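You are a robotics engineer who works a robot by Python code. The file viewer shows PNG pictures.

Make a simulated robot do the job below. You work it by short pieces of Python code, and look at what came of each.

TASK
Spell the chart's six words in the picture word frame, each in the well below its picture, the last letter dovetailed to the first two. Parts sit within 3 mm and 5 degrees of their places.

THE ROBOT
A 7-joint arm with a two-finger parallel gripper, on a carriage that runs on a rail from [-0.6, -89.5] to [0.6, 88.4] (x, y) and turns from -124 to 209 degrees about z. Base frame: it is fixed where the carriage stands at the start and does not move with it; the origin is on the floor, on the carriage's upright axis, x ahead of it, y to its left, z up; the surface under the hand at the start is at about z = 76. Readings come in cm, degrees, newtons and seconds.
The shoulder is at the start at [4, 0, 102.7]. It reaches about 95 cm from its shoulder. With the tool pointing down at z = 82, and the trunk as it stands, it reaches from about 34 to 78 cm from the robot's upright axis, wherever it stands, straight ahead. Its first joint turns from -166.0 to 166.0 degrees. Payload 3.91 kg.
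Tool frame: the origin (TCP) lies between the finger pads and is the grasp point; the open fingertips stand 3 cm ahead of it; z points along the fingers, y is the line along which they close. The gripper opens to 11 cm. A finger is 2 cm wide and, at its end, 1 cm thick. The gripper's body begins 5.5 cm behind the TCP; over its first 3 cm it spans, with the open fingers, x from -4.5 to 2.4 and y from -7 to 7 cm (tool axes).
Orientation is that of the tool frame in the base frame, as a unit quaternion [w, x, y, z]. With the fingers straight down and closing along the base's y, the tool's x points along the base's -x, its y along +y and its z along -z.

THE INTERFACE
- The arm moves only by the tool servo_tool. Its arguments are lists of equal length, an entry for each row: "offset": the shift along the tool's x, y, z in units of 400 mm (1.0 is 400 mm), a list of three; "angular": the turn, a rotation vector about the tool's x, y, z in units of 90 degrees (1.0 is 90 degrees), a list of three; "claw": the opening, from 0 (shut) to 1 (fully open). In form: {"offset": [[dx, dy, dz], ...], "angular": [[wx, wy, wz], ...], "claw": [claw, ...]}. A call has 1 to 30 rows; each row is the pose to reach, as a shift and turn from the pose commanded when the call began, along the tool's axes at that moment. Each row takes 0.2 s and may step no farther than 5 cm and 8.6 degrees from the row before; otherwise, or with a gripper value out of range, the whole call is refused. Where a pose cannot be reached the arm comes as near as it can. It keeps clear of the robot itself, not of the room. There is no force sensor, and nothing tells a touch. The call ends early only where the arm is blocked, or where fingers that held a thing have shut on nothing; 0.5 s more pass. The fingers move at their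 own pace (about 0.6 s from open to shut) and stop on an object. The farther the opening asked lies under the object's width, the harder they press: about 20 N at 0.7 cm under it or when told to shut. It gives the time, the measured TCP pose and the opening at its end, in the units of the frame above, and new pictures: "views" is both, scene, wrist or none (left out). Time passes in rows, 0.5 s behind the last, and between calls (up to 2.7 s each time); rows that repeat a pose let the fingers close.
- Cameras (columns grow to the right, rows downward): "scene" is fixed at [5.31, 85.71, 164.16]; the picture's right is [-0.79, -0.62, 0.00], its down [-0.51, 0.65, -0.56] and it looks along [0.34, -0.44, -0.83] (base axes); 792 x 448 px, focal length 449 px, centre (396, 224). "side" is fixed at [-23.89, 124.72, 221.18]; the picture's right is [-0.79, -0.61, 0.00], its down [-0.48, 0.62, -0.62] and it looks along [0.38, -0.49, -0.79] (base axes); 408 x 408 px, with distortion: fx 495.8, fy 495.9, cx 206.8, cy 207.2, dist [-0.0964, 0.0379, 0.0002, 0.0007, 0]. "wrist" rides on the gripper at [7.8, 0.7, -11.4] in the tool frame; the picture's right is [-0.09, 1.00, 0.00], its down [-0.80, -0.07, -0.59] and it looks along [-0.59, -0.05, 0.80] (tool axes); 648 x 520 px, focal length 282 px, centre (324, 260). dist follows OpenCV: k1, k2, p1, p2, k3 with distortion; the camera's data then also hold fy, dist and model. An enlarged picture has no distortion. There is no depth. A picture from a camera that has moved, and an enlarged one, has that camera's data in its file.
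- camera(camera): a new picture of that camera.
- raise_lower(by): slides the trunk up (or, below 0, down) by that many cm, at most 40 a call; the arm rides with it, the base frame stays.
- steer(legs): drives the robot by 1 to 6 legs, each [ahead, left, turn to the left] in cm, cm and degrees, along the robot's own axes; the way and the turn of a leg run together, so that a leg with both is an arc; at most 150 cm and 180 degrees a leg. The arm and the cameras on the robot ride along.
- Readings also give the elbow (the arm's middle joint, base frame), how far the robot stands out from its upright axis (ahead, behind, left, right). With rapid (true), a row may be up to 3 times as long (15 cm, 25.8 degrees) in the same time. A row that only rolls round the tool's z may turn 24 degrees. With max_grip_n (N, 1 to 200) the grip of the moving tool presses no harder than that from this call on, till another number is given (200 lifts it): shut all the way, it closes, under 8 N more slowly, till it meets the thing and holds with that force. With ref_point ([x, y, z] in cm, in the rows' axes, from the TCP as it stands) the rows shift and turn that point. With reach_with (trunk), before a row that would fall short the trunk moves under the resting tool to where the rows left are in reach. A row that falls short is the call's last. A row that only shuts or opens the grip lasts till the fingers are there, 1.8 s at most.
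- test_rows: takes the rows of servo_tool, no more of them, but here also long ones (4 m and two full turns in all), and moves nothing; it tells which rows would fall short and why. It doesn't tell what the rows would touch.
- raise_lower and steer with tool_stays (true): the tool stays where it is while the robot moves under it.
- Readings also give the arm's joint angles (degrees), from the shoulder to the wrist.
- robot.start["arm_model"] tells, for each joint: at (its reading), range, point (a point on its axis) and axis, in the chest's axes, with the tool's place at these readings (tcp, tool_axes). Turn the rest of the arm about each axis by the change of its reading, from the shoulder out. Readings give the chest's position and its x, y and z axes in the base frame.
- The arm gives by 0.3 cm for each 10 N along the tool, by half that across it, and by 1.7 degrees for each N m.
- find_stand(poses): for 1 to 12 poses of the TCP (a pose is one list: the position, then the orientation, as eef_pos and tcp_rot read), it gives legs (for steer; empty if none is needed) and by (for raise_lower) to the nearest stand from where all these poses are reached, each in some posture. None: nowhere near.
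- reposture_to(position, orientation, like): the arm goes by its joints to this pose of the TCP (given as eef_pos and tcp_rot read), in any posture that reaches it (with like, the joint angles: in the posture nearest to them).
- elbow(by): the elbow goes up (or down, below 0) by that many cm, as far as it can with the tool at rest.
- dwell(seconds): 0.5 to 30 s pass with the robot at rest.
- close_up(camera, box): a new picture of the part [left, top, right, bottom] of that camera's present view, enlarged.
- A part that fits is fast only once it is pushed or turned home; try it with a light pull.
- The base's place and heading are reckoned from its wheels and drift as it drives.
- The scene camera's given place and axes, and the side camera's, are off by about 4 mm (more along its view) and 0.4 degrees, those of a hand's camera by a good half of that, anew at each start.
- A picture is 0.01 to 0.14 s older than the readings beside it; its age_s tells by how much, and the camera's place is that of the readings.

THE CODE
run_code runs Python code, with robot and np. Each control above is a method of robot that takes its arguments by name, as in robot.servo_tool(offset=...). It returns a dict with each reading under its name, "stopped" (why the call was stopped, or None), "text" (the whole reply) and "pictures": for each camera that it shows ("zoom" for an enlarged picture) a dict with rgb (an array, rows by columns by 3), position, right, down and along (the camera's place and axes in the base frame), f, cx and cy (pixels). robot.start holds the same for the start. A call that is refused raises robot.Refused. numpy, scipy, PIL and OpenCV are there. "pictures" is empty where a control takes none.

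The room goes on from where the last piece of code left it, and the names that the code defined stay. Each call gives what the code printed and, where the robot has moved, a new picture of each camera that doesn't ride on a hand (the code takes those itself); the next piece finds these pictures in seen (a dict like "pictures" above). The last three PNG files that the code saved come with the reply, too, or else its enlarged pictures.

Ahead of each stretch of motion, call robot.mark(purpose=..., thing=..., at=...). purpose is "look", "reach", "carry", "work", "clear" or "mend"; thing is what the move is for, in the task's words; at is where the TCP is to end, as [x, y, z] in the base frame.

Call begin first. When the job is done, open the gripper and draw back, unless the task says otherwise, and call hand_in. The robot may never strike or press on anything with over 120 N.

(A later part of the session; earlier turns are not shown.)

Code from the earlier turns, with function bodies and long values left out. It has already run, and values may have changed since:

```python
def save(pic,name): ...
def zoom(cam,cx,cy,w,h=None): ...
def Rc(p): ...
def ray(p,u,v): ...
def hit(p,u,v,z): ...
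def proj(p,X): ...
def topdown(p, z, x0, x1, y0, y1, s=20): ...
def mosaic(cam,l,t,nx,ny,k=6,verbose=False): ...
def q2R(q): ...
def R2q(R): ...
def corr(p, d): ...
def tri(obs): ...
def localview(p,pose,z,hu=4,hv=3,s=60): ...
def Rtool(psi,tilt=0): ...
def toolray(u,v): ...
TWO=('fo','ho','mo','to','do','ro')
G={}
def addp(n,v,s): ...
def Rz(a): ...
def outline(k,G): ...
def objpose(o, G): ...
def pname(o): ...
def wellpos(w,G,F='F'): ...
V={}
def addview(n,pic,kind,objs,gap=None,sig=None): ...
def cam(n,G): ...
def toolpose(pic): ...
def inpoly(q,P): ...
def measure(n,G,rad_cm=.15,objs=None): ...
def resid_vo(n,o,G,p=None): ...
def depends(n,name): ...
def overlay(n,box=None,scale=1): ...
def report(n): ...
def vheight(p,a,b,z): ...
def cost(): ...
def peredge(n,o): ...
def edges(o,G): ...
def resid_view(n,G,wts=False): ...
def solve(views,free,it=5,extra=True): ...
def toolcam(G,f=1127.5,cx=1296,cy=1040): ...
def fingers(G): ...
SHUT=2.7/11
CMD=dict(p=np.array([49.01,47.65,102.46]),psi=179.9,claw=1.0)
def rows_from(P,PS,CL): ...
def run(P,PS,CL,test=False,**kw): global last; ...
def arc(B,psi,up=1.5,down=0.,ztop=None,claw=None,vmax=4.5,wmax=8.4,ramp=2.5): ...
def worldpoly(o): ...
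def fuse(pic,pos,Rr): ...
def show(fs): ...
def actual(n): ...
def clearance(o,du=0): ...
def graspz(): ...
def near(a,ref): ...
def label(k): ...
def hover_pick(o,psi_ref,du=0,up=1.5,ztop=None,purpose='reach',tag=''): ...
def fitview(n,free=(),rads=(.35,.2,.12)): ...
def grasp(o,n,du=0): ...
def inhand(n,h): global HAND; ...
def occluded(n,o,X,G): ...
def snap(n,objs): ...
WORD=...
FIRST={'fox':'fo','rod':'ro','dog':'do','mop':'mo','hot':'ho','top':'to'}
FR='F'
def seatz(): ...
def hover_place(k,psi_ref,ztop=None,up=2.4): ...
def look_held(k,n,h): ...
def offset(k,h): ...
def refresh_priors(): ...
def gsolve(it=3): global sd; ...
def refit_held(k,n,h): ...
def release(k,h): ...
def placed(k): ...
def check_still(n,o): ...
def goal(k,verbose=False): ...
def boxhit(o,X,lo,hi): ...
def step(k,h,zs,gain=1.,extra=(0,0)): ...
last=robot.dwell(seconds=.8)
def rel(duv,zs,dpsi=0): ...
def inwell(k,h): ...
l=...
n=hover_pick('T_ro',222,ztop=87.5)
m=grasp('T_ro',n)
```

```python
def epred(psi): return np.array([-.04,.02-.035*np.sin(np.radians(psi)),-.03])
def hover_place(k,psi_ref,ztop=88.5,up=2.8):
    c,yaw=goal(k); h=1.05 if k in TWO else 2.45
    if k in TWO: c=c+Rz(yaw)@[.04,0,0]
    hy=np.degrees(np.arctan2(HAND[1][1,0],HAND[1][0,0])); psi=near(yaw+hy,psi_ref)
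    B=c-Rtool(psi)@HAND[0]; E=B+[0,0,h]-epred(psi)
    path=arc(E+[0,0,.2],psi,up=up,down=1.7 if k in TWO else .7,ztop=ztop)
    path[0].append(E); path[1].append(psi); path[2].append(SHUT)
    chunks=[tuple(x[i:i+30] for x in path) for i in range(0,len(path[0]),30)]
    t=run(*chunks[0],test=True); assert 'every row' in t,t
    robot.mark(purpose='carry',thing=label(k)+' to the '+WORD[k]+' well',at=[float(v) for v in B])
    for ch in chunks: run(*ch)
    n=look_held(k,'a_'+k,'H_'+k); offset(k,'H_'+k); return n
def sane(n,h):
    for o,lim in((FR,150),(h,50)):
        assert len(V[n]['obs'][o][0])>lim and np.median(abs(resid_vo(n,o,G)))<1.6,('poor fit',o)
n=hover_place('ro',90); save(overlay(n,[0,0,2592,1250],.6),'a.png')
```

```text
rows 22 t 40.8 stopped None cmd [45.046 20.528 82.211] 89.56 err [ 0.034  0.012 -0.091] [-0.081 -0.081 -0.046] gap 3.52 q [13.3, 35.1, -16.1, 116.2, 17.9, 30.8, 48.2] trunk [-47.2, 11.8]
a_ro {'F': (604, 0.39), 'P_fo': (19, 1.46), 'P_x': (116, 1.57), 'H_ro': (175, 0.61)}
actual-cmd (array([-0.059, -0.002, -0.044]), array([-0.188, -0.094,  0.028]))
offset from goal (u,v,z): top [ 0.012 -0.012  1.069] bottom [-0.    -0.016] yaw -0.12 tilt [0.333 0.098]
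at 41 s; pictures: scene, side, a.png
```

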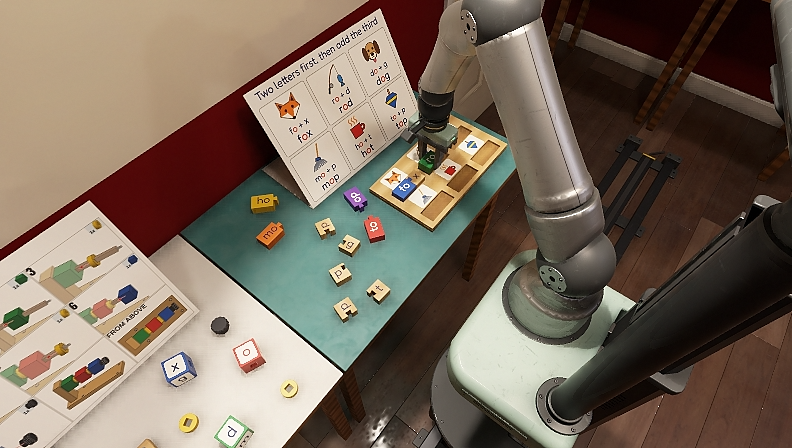

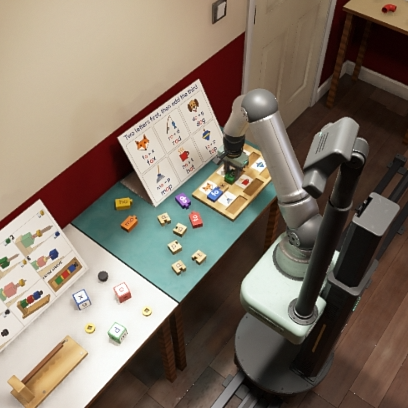

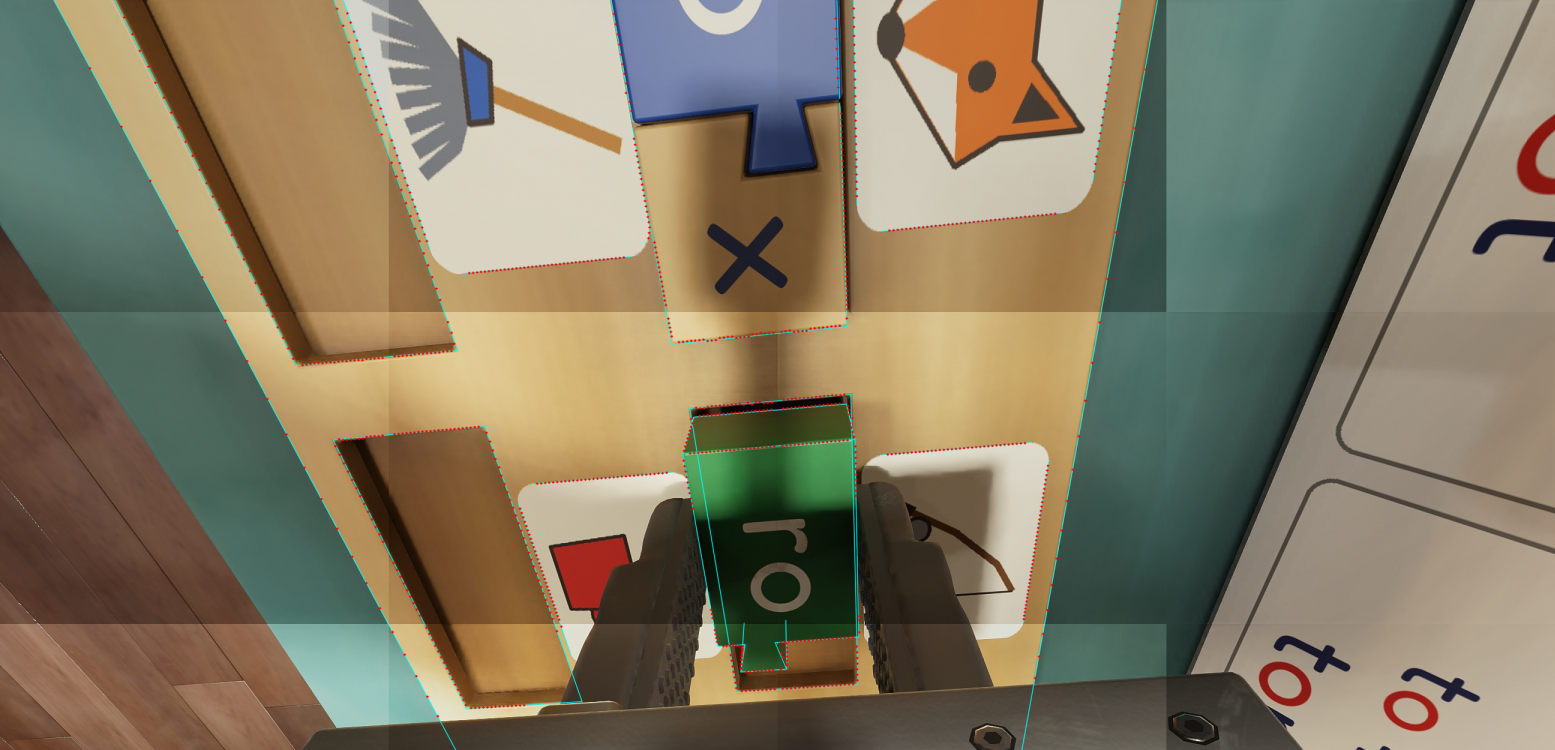

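```python
def seat_two(k):
    n='a_'+k; h='H_'+k; sane(n,h); l=inwell(k,h); dy=G[h][2]-G[FR][2]
    assert abs(l[0]+1.8)<.3 and abs(l[1])<.3 and abs(dy)<2
    e=Rz(G[FR][2]).T@(actual(n)[0]-epred(CMD['psi']))
    d=np.array([-1.80-l[0]+.4*e[0],-l[1]+.4*e[1]])
    zs=([l[2]-.05] if np.abs(d).max()>.05 else [])+[.8,.5]
    rel(d,[z-l[2] for z in zs],-.7*dy)
    n=look_held(k,'f_'+k,'S_'+k); l=inwell(k,'S_'+k); assert l[2]<.66,'on the rim'
    rel((.6*(-1.84-l[0]),-.6*l[1]),[z-l[2] for z in(.2,-.03)])
    n=look_held(k,'s_'+k,'S_'+k); l=inwell(k,'S_'+k); assert l[2]<.13
    del V['f_'+k]; del G['v_f_'+k]
    return release(k,'S_'+k)
n=seat_two('ro'); save(overlay(n,[700,400,1900,1250],.8),'a.png')
```

```text
ro held, in well: [-1.828 -0.012  1.069] yaw -0.12 tilt [0.333 0.098]
rows 2 t 41.7 stopped None cmd [45.05  20.505 81.642] 89.65 err [ 0.12   0.115 -0.002] [-0.081 -0.081 -0.132] gap 3.52 q [13.6, 35.8, -15.8, 116.1, 18.2, 30.2, 47.9] trunk [-47.2, 11.8]
f_ro {'F': (527, 0.38), 'P_fo': (19, 0.99), 'P_x': (117, 1.37), 'S_ro': (142, 0.41)}
actual-cmd (array([-0.068,  0.019,  0.007]), array([-0.167, -0.106, -0.054]))
ro held, in well: [-1.823 -0.016  0.545] yaw -0.11 tilt [0.305 0.077]
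rows 2 t 42.4 stopped None cmd [45.06  20.516 81.067] 89.65 err [ 0.    -0.056  0.023] [-0.081 -0.081 -0.132] gap 3.52 q [13.9, 36.5, -15.5, 115.9, 18.5, 29.7, 47.7] trunk [-47.2, 11.8]
s_ro {'F': (567, 0.43), 'P_fo': (17, 0.4), 'P_x': (117, 1.14), 'S_ro': (139, 0.36)}
actual-cmd (array([-0.022, -0.066,  0.027]), array([-0.176, -0.127, -0.07 ]))
ro held, in well: [-1.749  0.043 -0.01 ] yaw -0.0 tilt [0.271 0.042]
rows 1 t 42.9 stopped None cmd [45.06  20.516 81.067] 89.65 err [ 0.    -0.056  0.033] [-0.081 -0.081 -0.132] gap 5.22 q [13.9, 36.5, -15.5, 115.9, 18.5, 29.7, 47.7] trunk [-47.2, 11.8]
r_ro {'F': (552, 0.43), 'P_fo': (17, 0.73), 'P_x': (117, 1.38), 'P_ro': (180, 0.94)}
actual-cmd (array([-0.013, -0.067,  0.036]), array([-0.195, -0.106, -0.075]))
ro in well: u -1.754 v 0.044 yaw -0.0
at 43 s; pictures: scene, side, a.png
```

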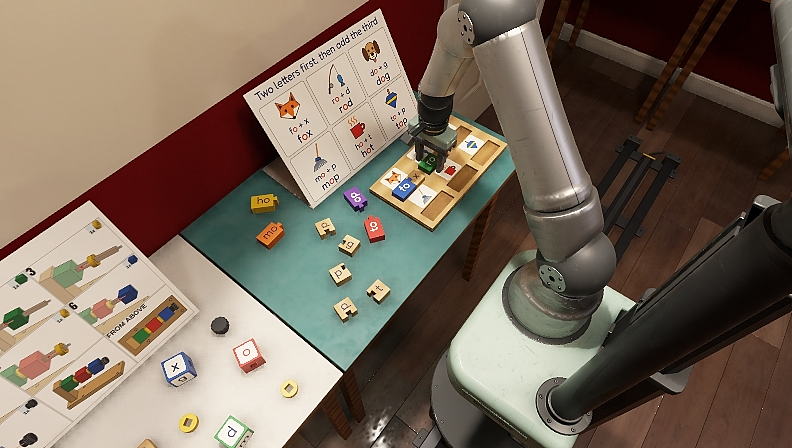

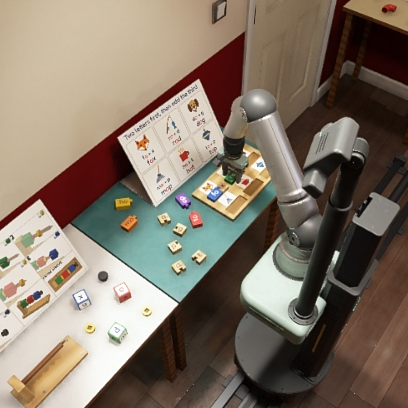

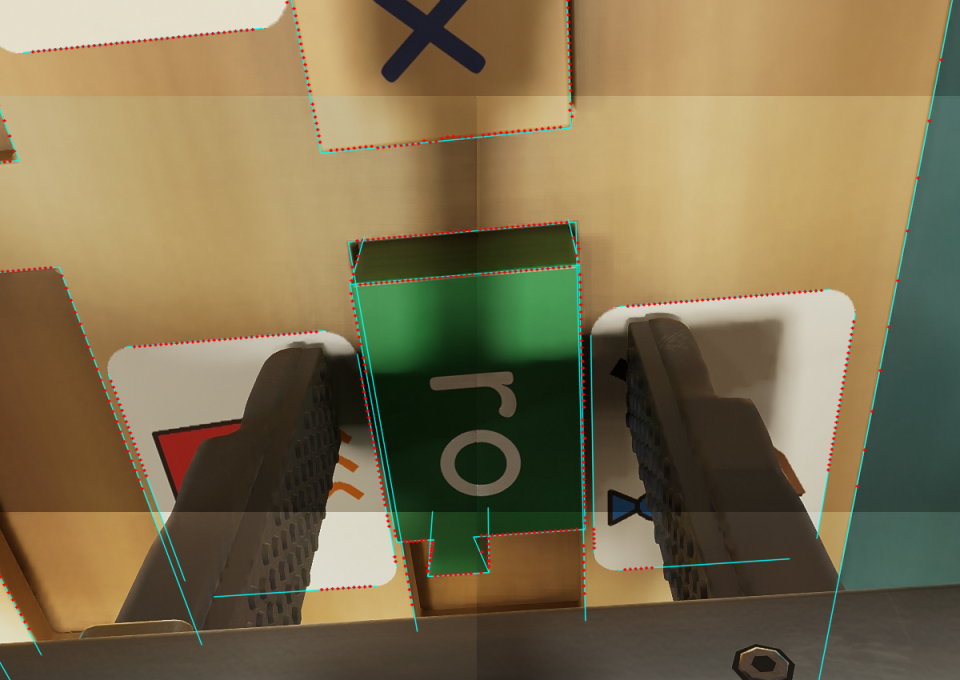

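```python
def fetch(o,psi_pick,psi_place,du=0,ztop=87.5,ztop2=88.5):
    k=pname(o); print('clearance',clearance(o,du))
    n=hover_pick(o,psi_pick,du=du,ztop=ztop); save(overlay(n,[0,0,2592,1250],.45),'a.png'); check_still(n,o)
    m=grasp(o,n,du); assert 3.35<last['finger_gap']<3.7
    assert len(V[m]['obs']['G_'+k][0])>60 and np.median(abs(resid_vo(m,'G_'+k,G)))<2
    n=hover_place(k,psi_place,ztop=ztop2); save(overlay(n,[0,0,2592,1250],.6),'b.png'); return n
gsolve(2); show(['zt','H','A','B','F','Fd','dep','he'])
n=fetch('T_d',72,270); goal('d',True)
```

```text
zt [76.007] [0.084]
H [2.142] [0.005]
A [5.15  3.567 0.383 0.601 0.901] [0.005 0.004 0.005 0.005 0.004]
B [3.58  3.58  0.465 0.677 0.908] [0.004 0.004 0.002 0.003 0.002]
F [ 40.583  18.686 -90.458] [0.019 0.019 0.044]
Fd [ 9.032  3.808 10.791  8.794  1.738  6.002  4.602  4.411] [0.008 0.004 0.009 0.007 0.009 0.006 0.004 0.004]
dep [0.728] [0.011]
he [ 0.027  0.07  -0.04   0.002 -0.005 -0.002] [0.012 0.048 0.069 0.    0.001 0.001]
clearance (2.17, 'T_p2')
rows 13 t 46.0 stopped None cmd [42.521 57.438 82.861] 71.42 err [-0.001 -0.018  0.099] [ 0.093  0.067 -0.062] gap 5.22 q [-39.2, 31.0, -18.8, 123.7, 20.6, 28.3, 113.1] trunk [-47.2, 11.8]
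h_d {'T_mo': (38, 1.66), 'T_p1': (250, 0.58), 'T_g': (22, 0.49), 'T_d': (190, 0.6), 'T_t': (70, 0.63), 'T_p2': (244, 0.36)}
actual-cmd (array([ 0.025, -0.055,  0.089]), array([ 0.019,  0.079, -0.046]))
rows 5 t 47.6 stopped None cmd [42.467 57.493 80.132] 71.46 err [ 0.033 -0.113 -0.182] [ 0.093  0.067 -0.015] gap 3.52 q [-37.2, 34.8, -16.3, 123.7, 22.9, 24.4, 111.1] trunk [-47.2, 11.8]
g_d {'T_p1': (251, 1.1), 'T_g': (37, 0.38), 'T_t': (133, 0.71), 'T_p2': (298, 0.42), 'G_d': (166, 0.75)}
actual-cmd (array([-0.016, -0.053, -0.081]), array([ 0.025,  0.128, -0.052]))
in hand [0.012 0.005 1.889] yaw 0.16 tilt [ 0.208 -0.069]
rows 29 t 53.7 stopped None cmd [45.052 15.915 83.529] 269.7 err [ 0.008 -0.075  0.071] [-0.08   0.243 -0.187] gap 3.52 q [49.8, 36.9, 22.8, 111.2, -23.2, 36.6, -101.9] trunk [-47.2, 11.8]
a_d {'F': (683, 0.39), 'P_ro': (35, 0.7), 'H_d': (164, 0.63)}
actual-cmd (array([-0.023,  0.014,  0.01 ]), array([ 0.022,  0.283, -0.12 ]))
offset from goal (u,v,z): top [0.046 0.003 2.504] bottom [ 0.037 -0.009] yaw -0.09 tilt [0.254 0.329]
dovetail place in well: u 2.692 (wall at 2.71) v 0.048 yaw 0.0
at 54 s; pictures: scene, side, a.png, b.png
```

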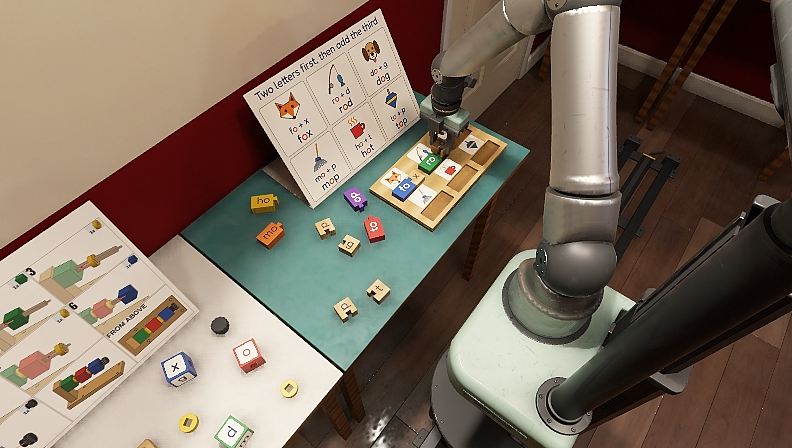

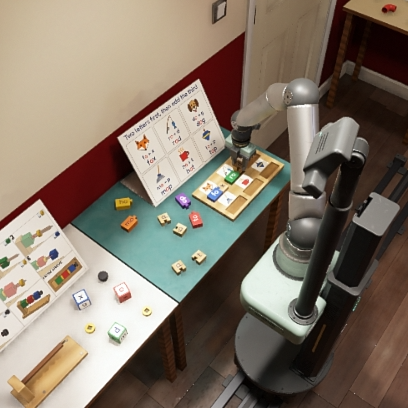

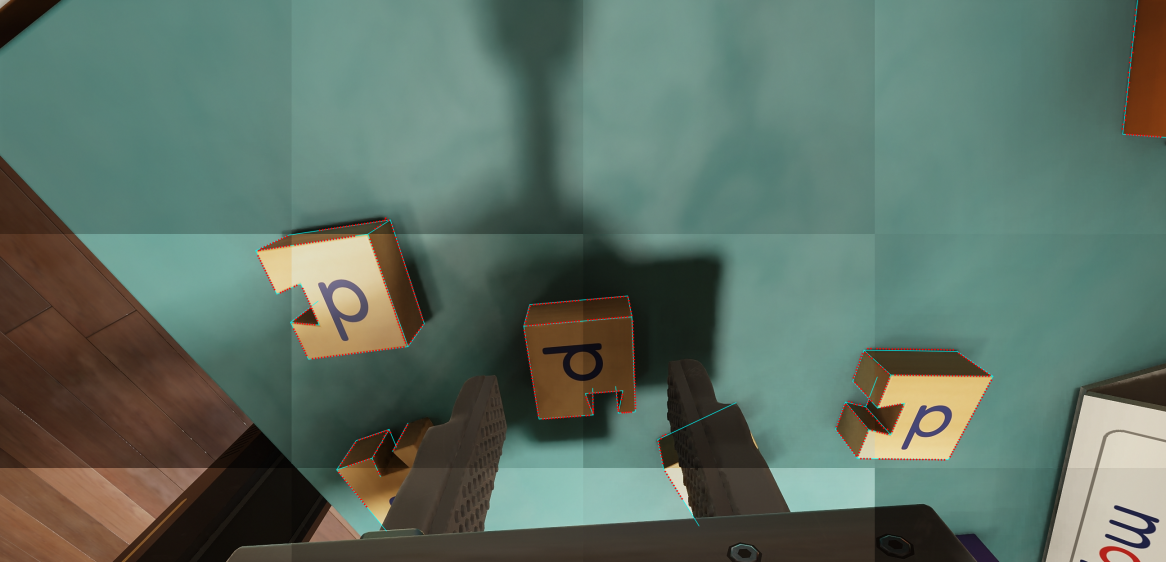

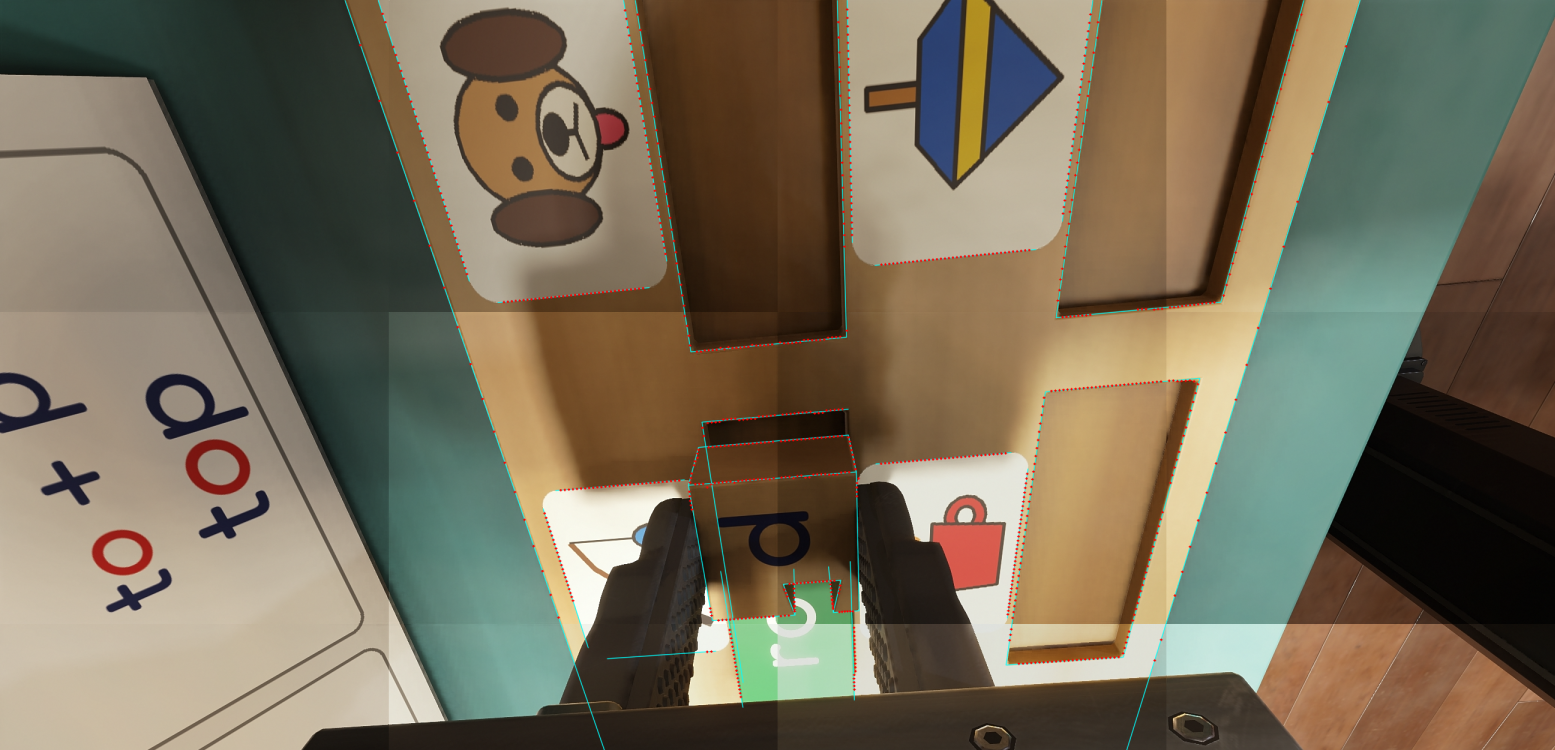

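```python
def drop(n):
    del V[n]; del G['v_'+n]
def engage(k,n,h):
    sane(n,h); f='P_'+FIRST[WORD[k]]; assert len(V[n]['obs'][f][0])>15 and np.median(abs(resid_vo(n,f,G)))<2.2,'first piece moved'
    top,bot,dy=offset(k,h); o=(top+bot)[:2]/2; assert abs(o).max()<.3 and abs(dy)<2
    e=Rz(G[FR][2]).T@(actual(n)[0]-epred(CMD['psi'])); d=-o+.4*e[:2]
    zs=([top[2]-.05] if np.abs(d).max()>.05 else [])+[2.27,2.08,1.88]
    rel(d,[z-top[2] for z in zs],-.7*dy)
    n=look_held(k,'e_'+k,'H_'+k+'_e'); l=inwell(k,'H_'+k+'_e'); offset(k,'H_'+k+'_e')
    assert l[2]<2.02 and abs(G['H_'+k+'_e'][4:]).max()<1.2,'on the tab'
    return l
def finish(k,l):
    a=G['P_'+FIRST[WORD[k]]]
    rel((min(0,2.63-l[0]),-.6*l[1]),[z-l[2] for z in(1.4,.95,.7,.48)])
    n=look_held(k,'f_'+k,'S_'+k); l=inwell(k,'S_'+k); assert l[2]<.63,'on the rim'
    rel((0,0),[z-l[2] for z in(.15,-.15)])
    n=look_held(k,'s_'+k,'S_'+k); l=inwell(k,'S_'+k); assert l[2]<.13
    drop('f_'+k); drop('s_'+k); drop('e_'+k)
    return release(k,'S_'+k)
l=engage('d','a_d','H_d'); n=finish('d',l); save(zoom('wrist',322,235,150),'a.png')
```

```text
offset from goal (u,v,z): top [0.046 0.003 2.504] bottom [ 0.037 -0.009] yaw -0.09 tilt [0.254 0.329]
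rows 3 t 54.7 stopped None cmd [45.062 15.941 82.905] 269.77 err [-0.002 -0.011 -0.045] [-0.08   0.243 -0.334] gap 3.52 q [49.4, 37.5, 22.3, 111.4, -23.6, 35.7, -101.3] trunk [-47.2, 11.8]
e_d {'F': (685, 0.37), 'P_ro': (35, 0.79), 'H_d_e': (164, 0.61)}
actual-cmd (array([-0.027,  0.117,  0.012]), array([ 0.043,  0.25 , -0.259]))
d held, in well: [2.608 0.06  1.879] yaw -0.14 tilt [0.272 0.312]
offset from goal (u,v,z): top [-0.084  0.012  1.879] bottom [-0.094  0.   ] yaw -0.14 tilt [0.272 0.312]
rows 4 t 55.8 stopped None cmd [45.026 15.941 81.506] 269.77 err [ 0.044 -0.061 -0.146] [-0.08   0.243 -0.334] gap 3.52 q [48.6, 39.2, 21.4, 111.3, -24.5, 34.1, -100.6] trunk [-47.2, 11.8]
f_d {'F': (606, 0.34), 'P_ro': (31, 1.77), 'S_d': (117, 0.46)}
actual-cmd (array([ 0.023,  0.091, -0.089]), array([ 0.001,  0.264, -0.255]))
d held, in well: [2.641 0.07  0.397] yaw 0.02 tilt [0.228 0.332]
rows 2 t 56.4 stopped None cmd [45.026 15.941 80.959] 269.77 err [0.004 0.119 0.071] [-0.081  0.243 -0.253] gap 3.52 q [48.4, 39.7, 21.1, 111.3, -24.8, 33.6, -100.4] trunk [-47.2, 11.8]
s_d {'F': (600, 0.37), 'P_ro': (31, 1.37), 'S_d': (62, 0.79)}
actual-cmd (array([0.014, 0.098, 0.081]), array([-0.011,  0.224, -0.234]))
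d held, in well: [2.633 0.067 0.01 ] yaw -0.17 tilt [0.183 0.278]
rows 1 t 57.0 stopped None cmd [45.026 15.941 80.959] 269.77 err [-0.036 -0.071 -0.019] [-0.081  0.243 -0.253] gap 5.23 q [48.3, 39.8, 21.0, 111.4, -24.9, 33.4, -100.4] trunk [-47.2, 11.8]
r_d {'F': (582, 0.43), 'P_ro': (29, 1.49), 'P_d': (114, 1.19)}
actual-cmd (array([ 0.016,  0.1  , -0.033]), array([-0.002,  0.239, -0.203]))
d in well: u 2.626 v 0.055 yaw 0.16
at 57 s; pictures: scene, side, a.png
```

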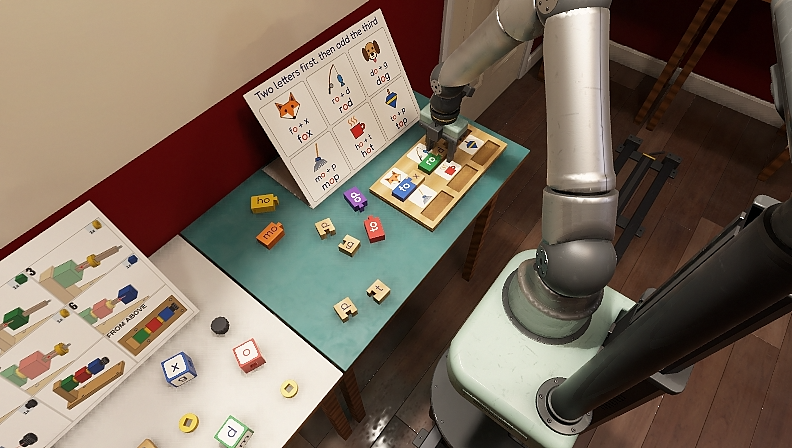

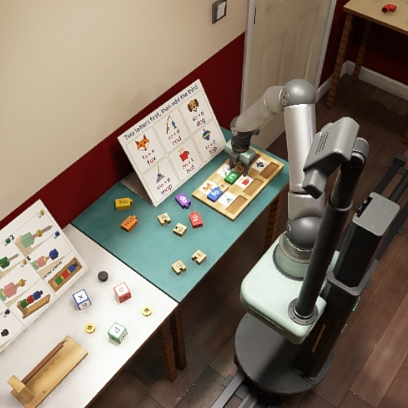

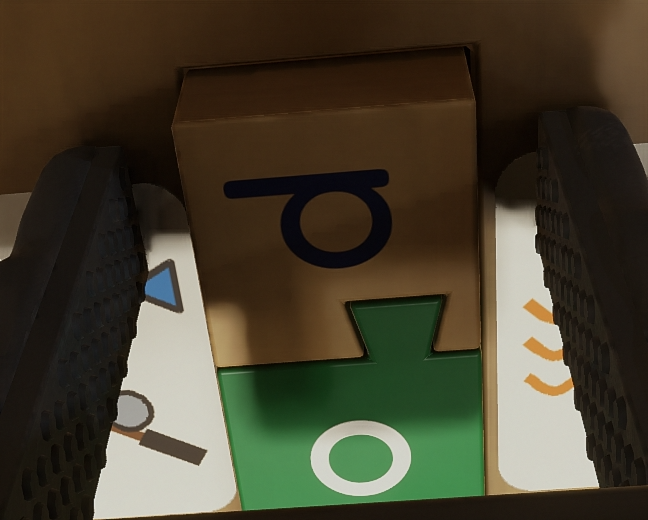

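```python
GAP=.03
n=fetch('T_do',164,270,du=-.3)
```

```text
clearance (0.58, 'F')
rows 17 t 60.7 stopped None cmd [53.674 39.69  82.861] 163.71 err [ 0.066 -0.17  -0.121] [-0.146 -0.211 -0.037] gap 5.23 q [0.2, 36.9, -1.8, 108.6, 1.8, 34.4, 13.1] trunk [-47.2, 11.8]
h_do {'F': (346, 0.16), 'T_mo': (190, 1.36), 'T_do': (201, 1.31), 'T_to': (95, 2.58), 'T_p1': (278, 0.48), 'T_g': (38, 0.75), 'P_fo': (129, 1.15), 'P_x': (71, 0.3), 'P_ro': (34, 0.58)}
actual-cmd (array([ 0.014, -0.086, -0.066]), array([-0.129, -0.247, -0.063]))
rows 5 t 62.2 stopped None cmd [53.63  39.776 80.288] 163.77 err [ 0.06   0.034 -0.188] [ 0.097 -0.13   0.014] gap 3.52 q [0.1, 40.0, -1.6, 108.5, 1.9, 31.4, 13.1] trunk [-47.2, 11.8]
g_do {'F': (322, 0.37), 'T_mo': (117, 1.63), 'T_to': (87, 1.67), 'T_p1': (344, 0.66), 'T_g': (35, 1.12), 'P_fo': (123, 1.41), 'P_x': (30, 1.8), 'G_do': (187, 1.39)}
actual-cmd (array([ 0.023,  0.021, -0.104]), array([-0.076, -0.202, -0.022]))
in hand [0.216 0.002 2.   ] yaw 0.21 tilt [-0.499  0.096]
rows 19 t 66.3 stopped None cmd [44.951  9.821 82.24 ] 269.76 err [-0.101  0.009 -0.06 ] [ 0.243 -0.082 -0.243] gap 3.49 q [53.5, 41.3, 20.8, 104.6, -22.2, 38.1, -109.4] trunk [-47.2, 11.8]
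a_do {'F': (539, 0.5), 'P_d': (50, 0.43), 'H_do': (180, 0.89)}
actual-cmd (array([-0.129,  0.098, -0.011]), array([ 0.179, -0.04 , -0.217]))
offset from goal (u,v,z): top [ 0.08  -0.096  1.15 ] bottom [ 0.075 -0.093] yaw -0.17 tilt [ 0.137 -0.086]
at 66 s; pictures: scene, side, a.png, b.png
```

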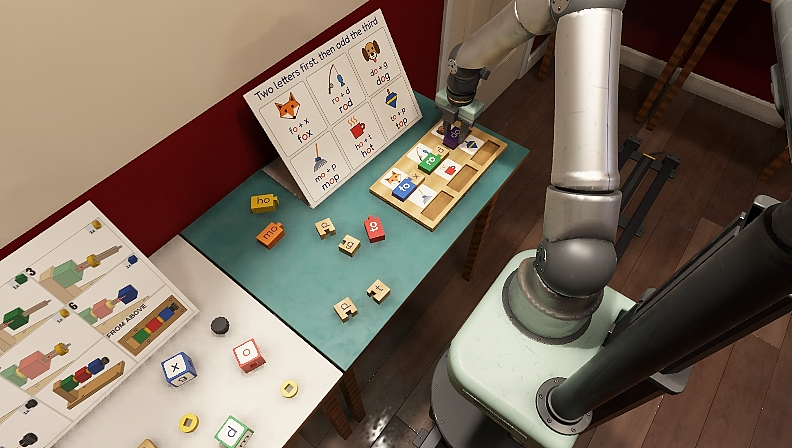

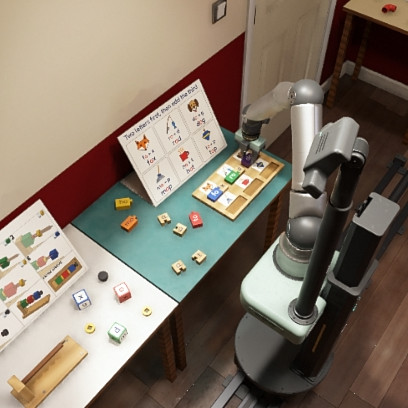

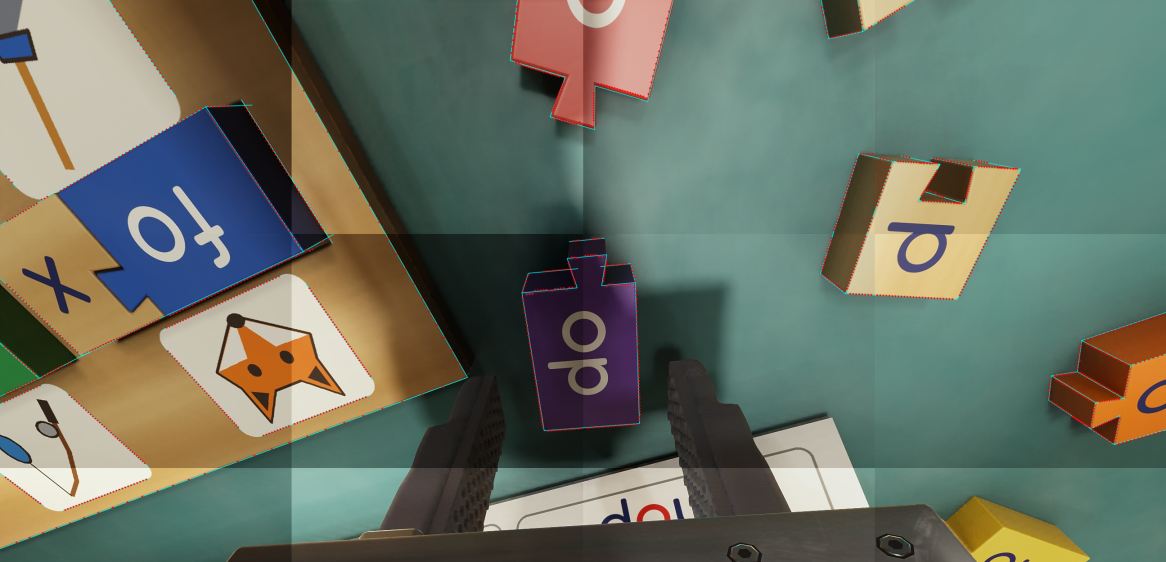

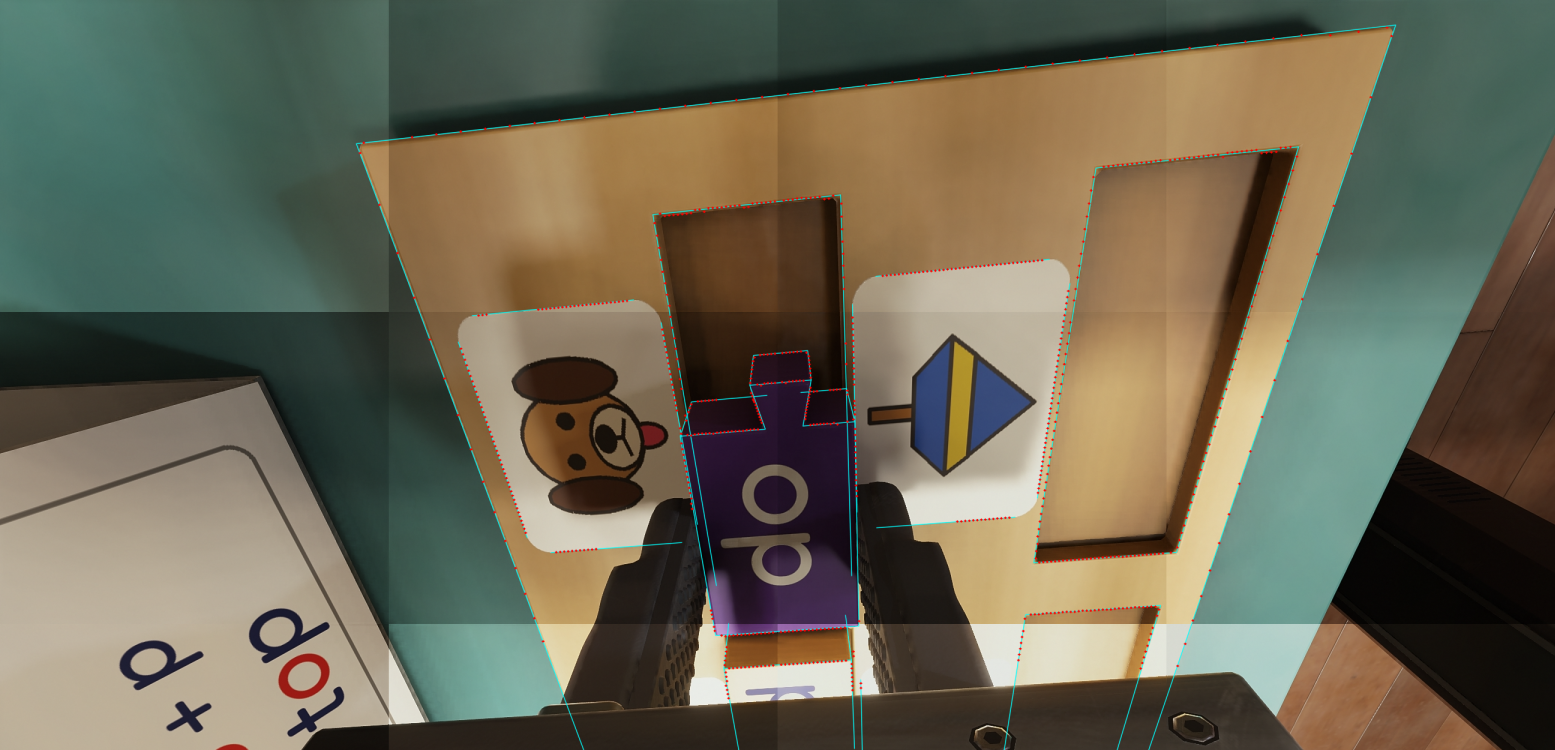

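```python
n=seat_two('do'); save(overlay(n,[700,400,1900,1250],.8),'c.png')
n=fetch('T_g',187,270); goal('g',True)
```

```text
do held, in well: [-1.76  -0.096  1.15 ] yaw -0.17 tilt [ 0.137 -0.086]
rows 3 t 67.1 stopped None cmd [45.012  9.877 81.589] 269.88 err [-0.102  0.003  0.191] [0.    0.    0.122] gap 3.49 q [53.2, 42.0, 20.6, 104.4, -22.6, 37.6, -109.4] trunk [-47.2, 11.8]
f_do {'F': (526, 0.48), 'P_d': (49, 0.23), 'S_do': (149, 0.85)}
actual-cmd (array([-0.028,  0.044,  0.13 ]), array([ 0.05 , -0.034,  0.107]))
do held, in well: [-1.753  0.062  0.648] yaw 0.29 tilt [-0.194 -0.115]
rows 2 t 67.7 stopped None cmd [44.975  9.929 80.912] 269.88 err [-0.065 -0.149  0.088] [ 0.081 -0.081  0.203] gap 3.49 q [53.1, 42.7, 20.4, 104.5, -22.8, 36.9, -109.3] trunk [-47.2, 11.8]
s_do {'F': (548, 0.5), 'P_d': (41, 0.19), 'S_do': (145, 1.01)}
actual-cmd (array([-0.06 ,  0.06 ,  0.179]), array([ 0.205, -0.025,  0.196]))
do held, in well: [-1.82  -0.002  0.033] yaw 0.37 tilt [-0.117 -0.124]
rows 1 t 68.3 stopped None cmd [44.975  9.929 80.912] 269.88 err [-0.045  0.071 -0.102] [ 0.243 -0.081  0.284] gap 5.22 q [53.1, 42.9, 20.3, 104.5, -22.9, 36.7, -109.3] trunk [-47.2, 11.8]
r_do {'F': (527, 0.5), 'P_d': (11, 0.95), 'P_do': (194, 1.16)}
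actual-cmd (array([-0.074,  0.068, -0.049]), array([ 0.225, -0.018,  0.212]))
do in well: u -1.837 v -0.002 yaw 0.38
clearance (1.34, 'T_to')
rows 14 t 71.6 stopped None cmd [45.772 50.699 82.861] 187.01 err [-0.002 -0.059  0.029] [0.1   0.236 0.096] gap 5.22 q [-10.2, 30.6, 3.2, 121.6, -3.1, 28.0, 8.5] trunk [-47.2, 11.8]
h_g {'F': (145, 0.85), 'T_to': (214, 0.77), 'T_p1': (128, 0.35), 'T_g': (183, 0.48), 'T_p2': (163, 0.66), 'P_fo': (83, 0.41)}
actual-cmd (array([ 0.063, -0.003,  0.013]), array([0.117, 0.162, 0.182]))
rows 5 t 73.2 stopped None cmd [45.679 50.702 80.208] 186.83 err [ 0.121 -0.132  0.032] [ 0.101  0.236 -0.18 ] gap 3.52 q [-10.6, 34.1, 2.7, 121.8, -3.3, 24.4, 9.0] trunk [-47.2, 11.8]
g_g {'F': (121, 1.29), 'T_to': (240, 1.01), 'T_p1': (41, 0.87), 'T_p2': (139, 0.38), 'P_fo': (23, 0.29), 'G_g': (157, 0.51)}
actual-cmd (array([ 0.06 , -0.076,  0.072]), array([ 0.114,  0.219, -0.127]))
in hand [-0.038 -0.007  2.121] yaw -0.16 tilt [0.428 0.102]
rows 16 t 76.7 stopped None cmd [44.924  5.178 83.76 ] 269.58 err [ 0.026 -0.048  0.03 ] [ 0.     0.    -0.224] gap 3.53 q [55.9, 42.7, 19.9, 97.9, -19.8, 42.8, -115.8] trunk [-47.2, 11.8]
a_g {'F': (354, 0.4), 'P_do': (35, 0.71), 'H_g': (160, 0.59)}
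actual-cmd (array([ 0.025,  0.07 , -0.004]), array([ 0.033, -0.018, -0.137]))
offset from goal (u,v,z): top [-0.006  0.05   2.493] bottom [-0.024  0.057] yaw -0.29 tilt [ 0.483 -0.19 ]
dovetail place in well: u 2.59 (wall at 2.71) v 0.018 yaw 0.38
at 77 s; pictures: scene, side, c.png, a.png, b.png
```

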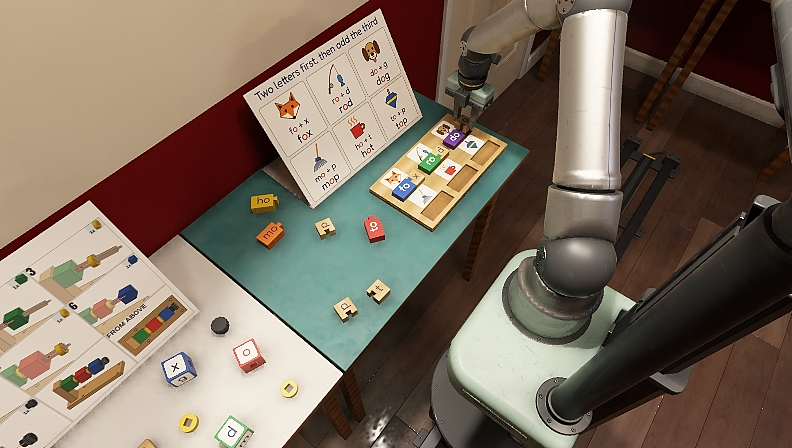

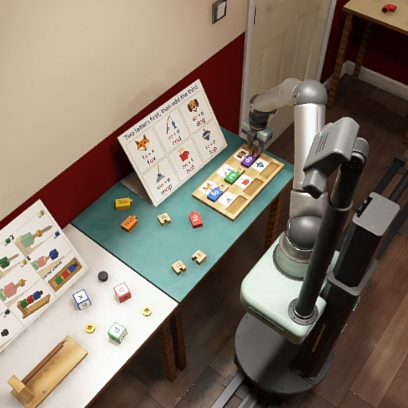

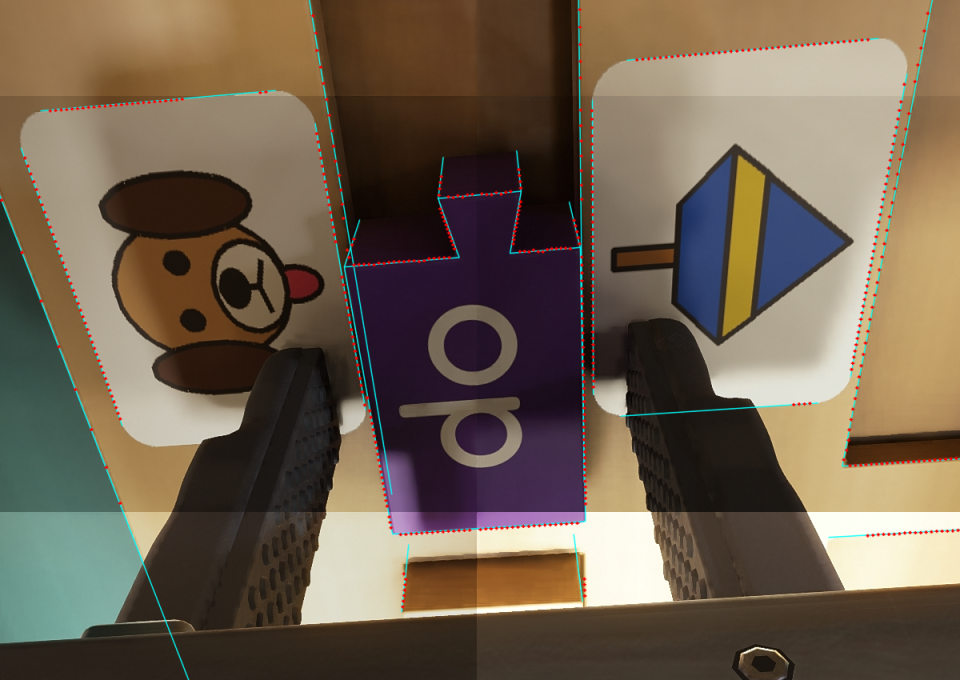

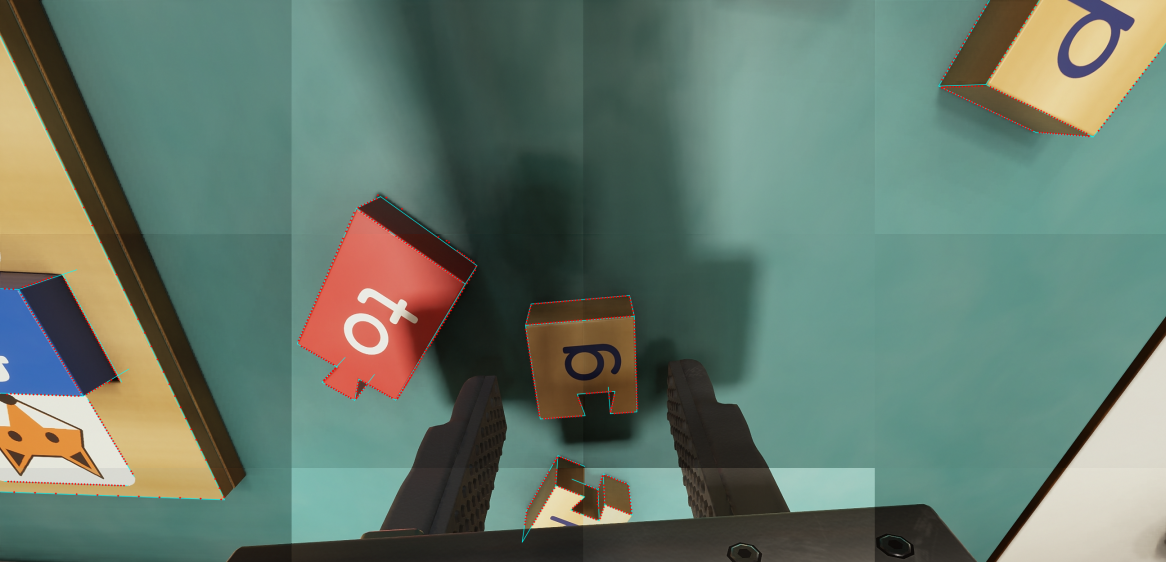

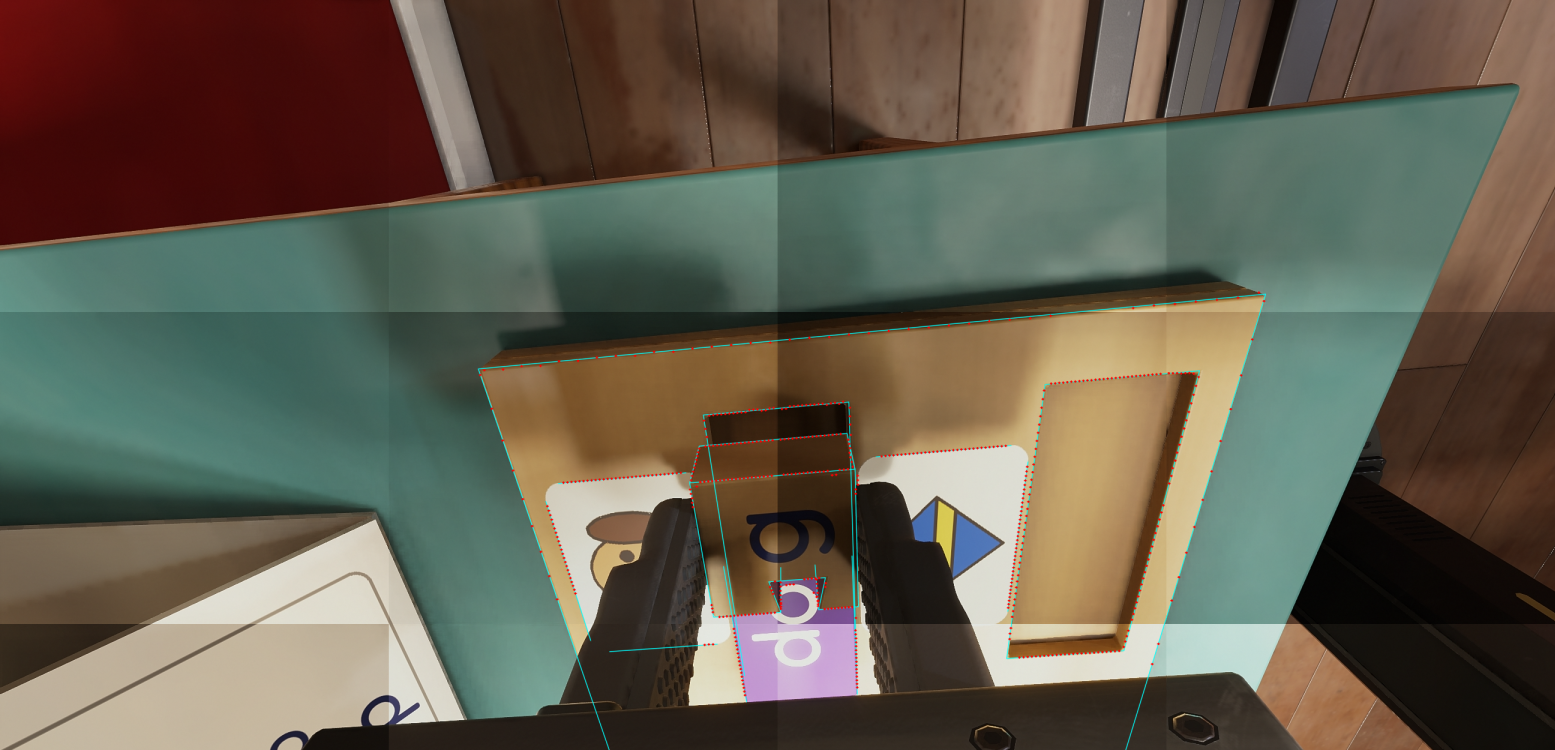

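```python
def engage(k,n,h):
    sane(n,h); f='P_'+FIRST[WORD[k]]; assert len(V[n]['obs'][f][0])>15 and np.median(abs(resid_vo(n,f,G)))<2.2,'first piece moved'
    top,bot,dy=offset(k,h); o=(top+bot)[:2]/2; assert abs(o).max()<.3 and abs(dy)<2
    e=Rz(G[FR][2]).T@(actual(n)[0]-epred(CMD['psi'])); d=-o+.55*e[:2]
    zs=([top[2]-.05] if np.abs(d).max()>.05 else [])+[2.27,2.08,1.88]
    rel(d,[z-top[2] for z in zs],-.6*dy)
    n=look_held(k,'e_'+k,'H_'+k+'_e'); l=inwell(k,'H_'+k+'_e'); offset(k,'H_'+k+'_e')
    assert l[2]<2.02 and abs(G['H_'+k+'_e'][4:]).max()<1.2,'on the tab'
    return l
GAP=.045
l=engage('g','a_g','H_g'); n=finish('g',l); save(zoom('wrist',322,235,150),'a.png')
```

```text
offset from goal (u,v,z): top [-0.021  0.05   2.493] bottom [-0.039  0.057] yaw -0.29 tilt [ 0.483 -0.19 ]
rows 3 t 77.8 stopped None cmd [44.906  5.157 83.147] 269.75 err [ 0.014 -0.037 -0.027] [ 0.     0.    -0.399] gap 3.53 q [55.9, 43.3, 19.7, 98.0, -20.0, 42.2, -115.7] trunk [-47.2, 11.8]
e_g {'F': (355, 0.44), 'P_do': (35, 0.45), 'H_g_e': (163, 0.52)}
actual-cmd (array([-0.057,  0.045,  0.002]), array([ 0.056,  0.049, -0.329]))
g held, in well: [ 2.631 -0.033  1.886] yaw -0.0 tilt [ 0.519 -0.102]
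offset from goal (u,v,z): top [ 0.026 -0.051  1.886] bottom [ 0.006 -0.048] yaw -0.19 tilt [ 0.519 -0.102]
rows 4 t 78.8 stopped None cmd [44.925  5.158 81.742] 269.75 err [-0.015  0.062 -0.072] [ 0.162 -0.     0.168] gap 3.53 q [55.4, 44.8, 19.2, 98.0, -20.7, 40.8, -115.6] trunk [-47.2, 11.8]
f_g {'F': (309, 0.7), 'P_do': (34, 0.76), 'S_g': (110, 0.38)}
actual-cmd (array([ 0.002,  0.098, -0.043]), array([0.148, 0.036, 0.154]))
g held, in well: [2.579 0.039 0.455] yaw 0.71 tilt [ 0.571 -0.032]
rows 2 t 79.5 stopped None cmd [44.925  5.158 81.137] 269.75 err [ 0.085 -0.098  0.113] [ 0.081 -0.081  0.249] gap 3.53 q [55.3, 45.3, 19.0, 97.9, -20.9, 40.3, -115.5] trunk [-47.2, 11.8]
s_g {'F': (277, 0.42), 'P_do': (33, 0.61), 'S_g': (60, 0.71)}
actual-cmd (array([-0.009,  0.048,  0.12 ]), array([0.099, 0.003, 0.207]))
g held, in well: [2.631 0.047 0.015] yaw 0.2 tilt [ 0.526 -0.142]
rows 1 t 80.1 stopped None cmd [44.925  5.158 81.137] 269.75 err [-0.015  0.022 -0.027] [0.    0.162 0.168] gap 5.22 q [55.2, 45.5, 18.9, 97.8, -21.0, 40.3, -115.4] trunk [-47.2, 11.8]
r_g {'F': (253, 0.43), 'P_do': (30, 0.5), 'P_g': (113, 0.91)}
actual-cmd (array([-0.013,  0.041, -0.091]), array([0.065, 0.138, 0.19 ]))
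g in well: u 2.63 v 0.032 yaw 0.74
at 80 s; pictures: scene, side, a.png
```

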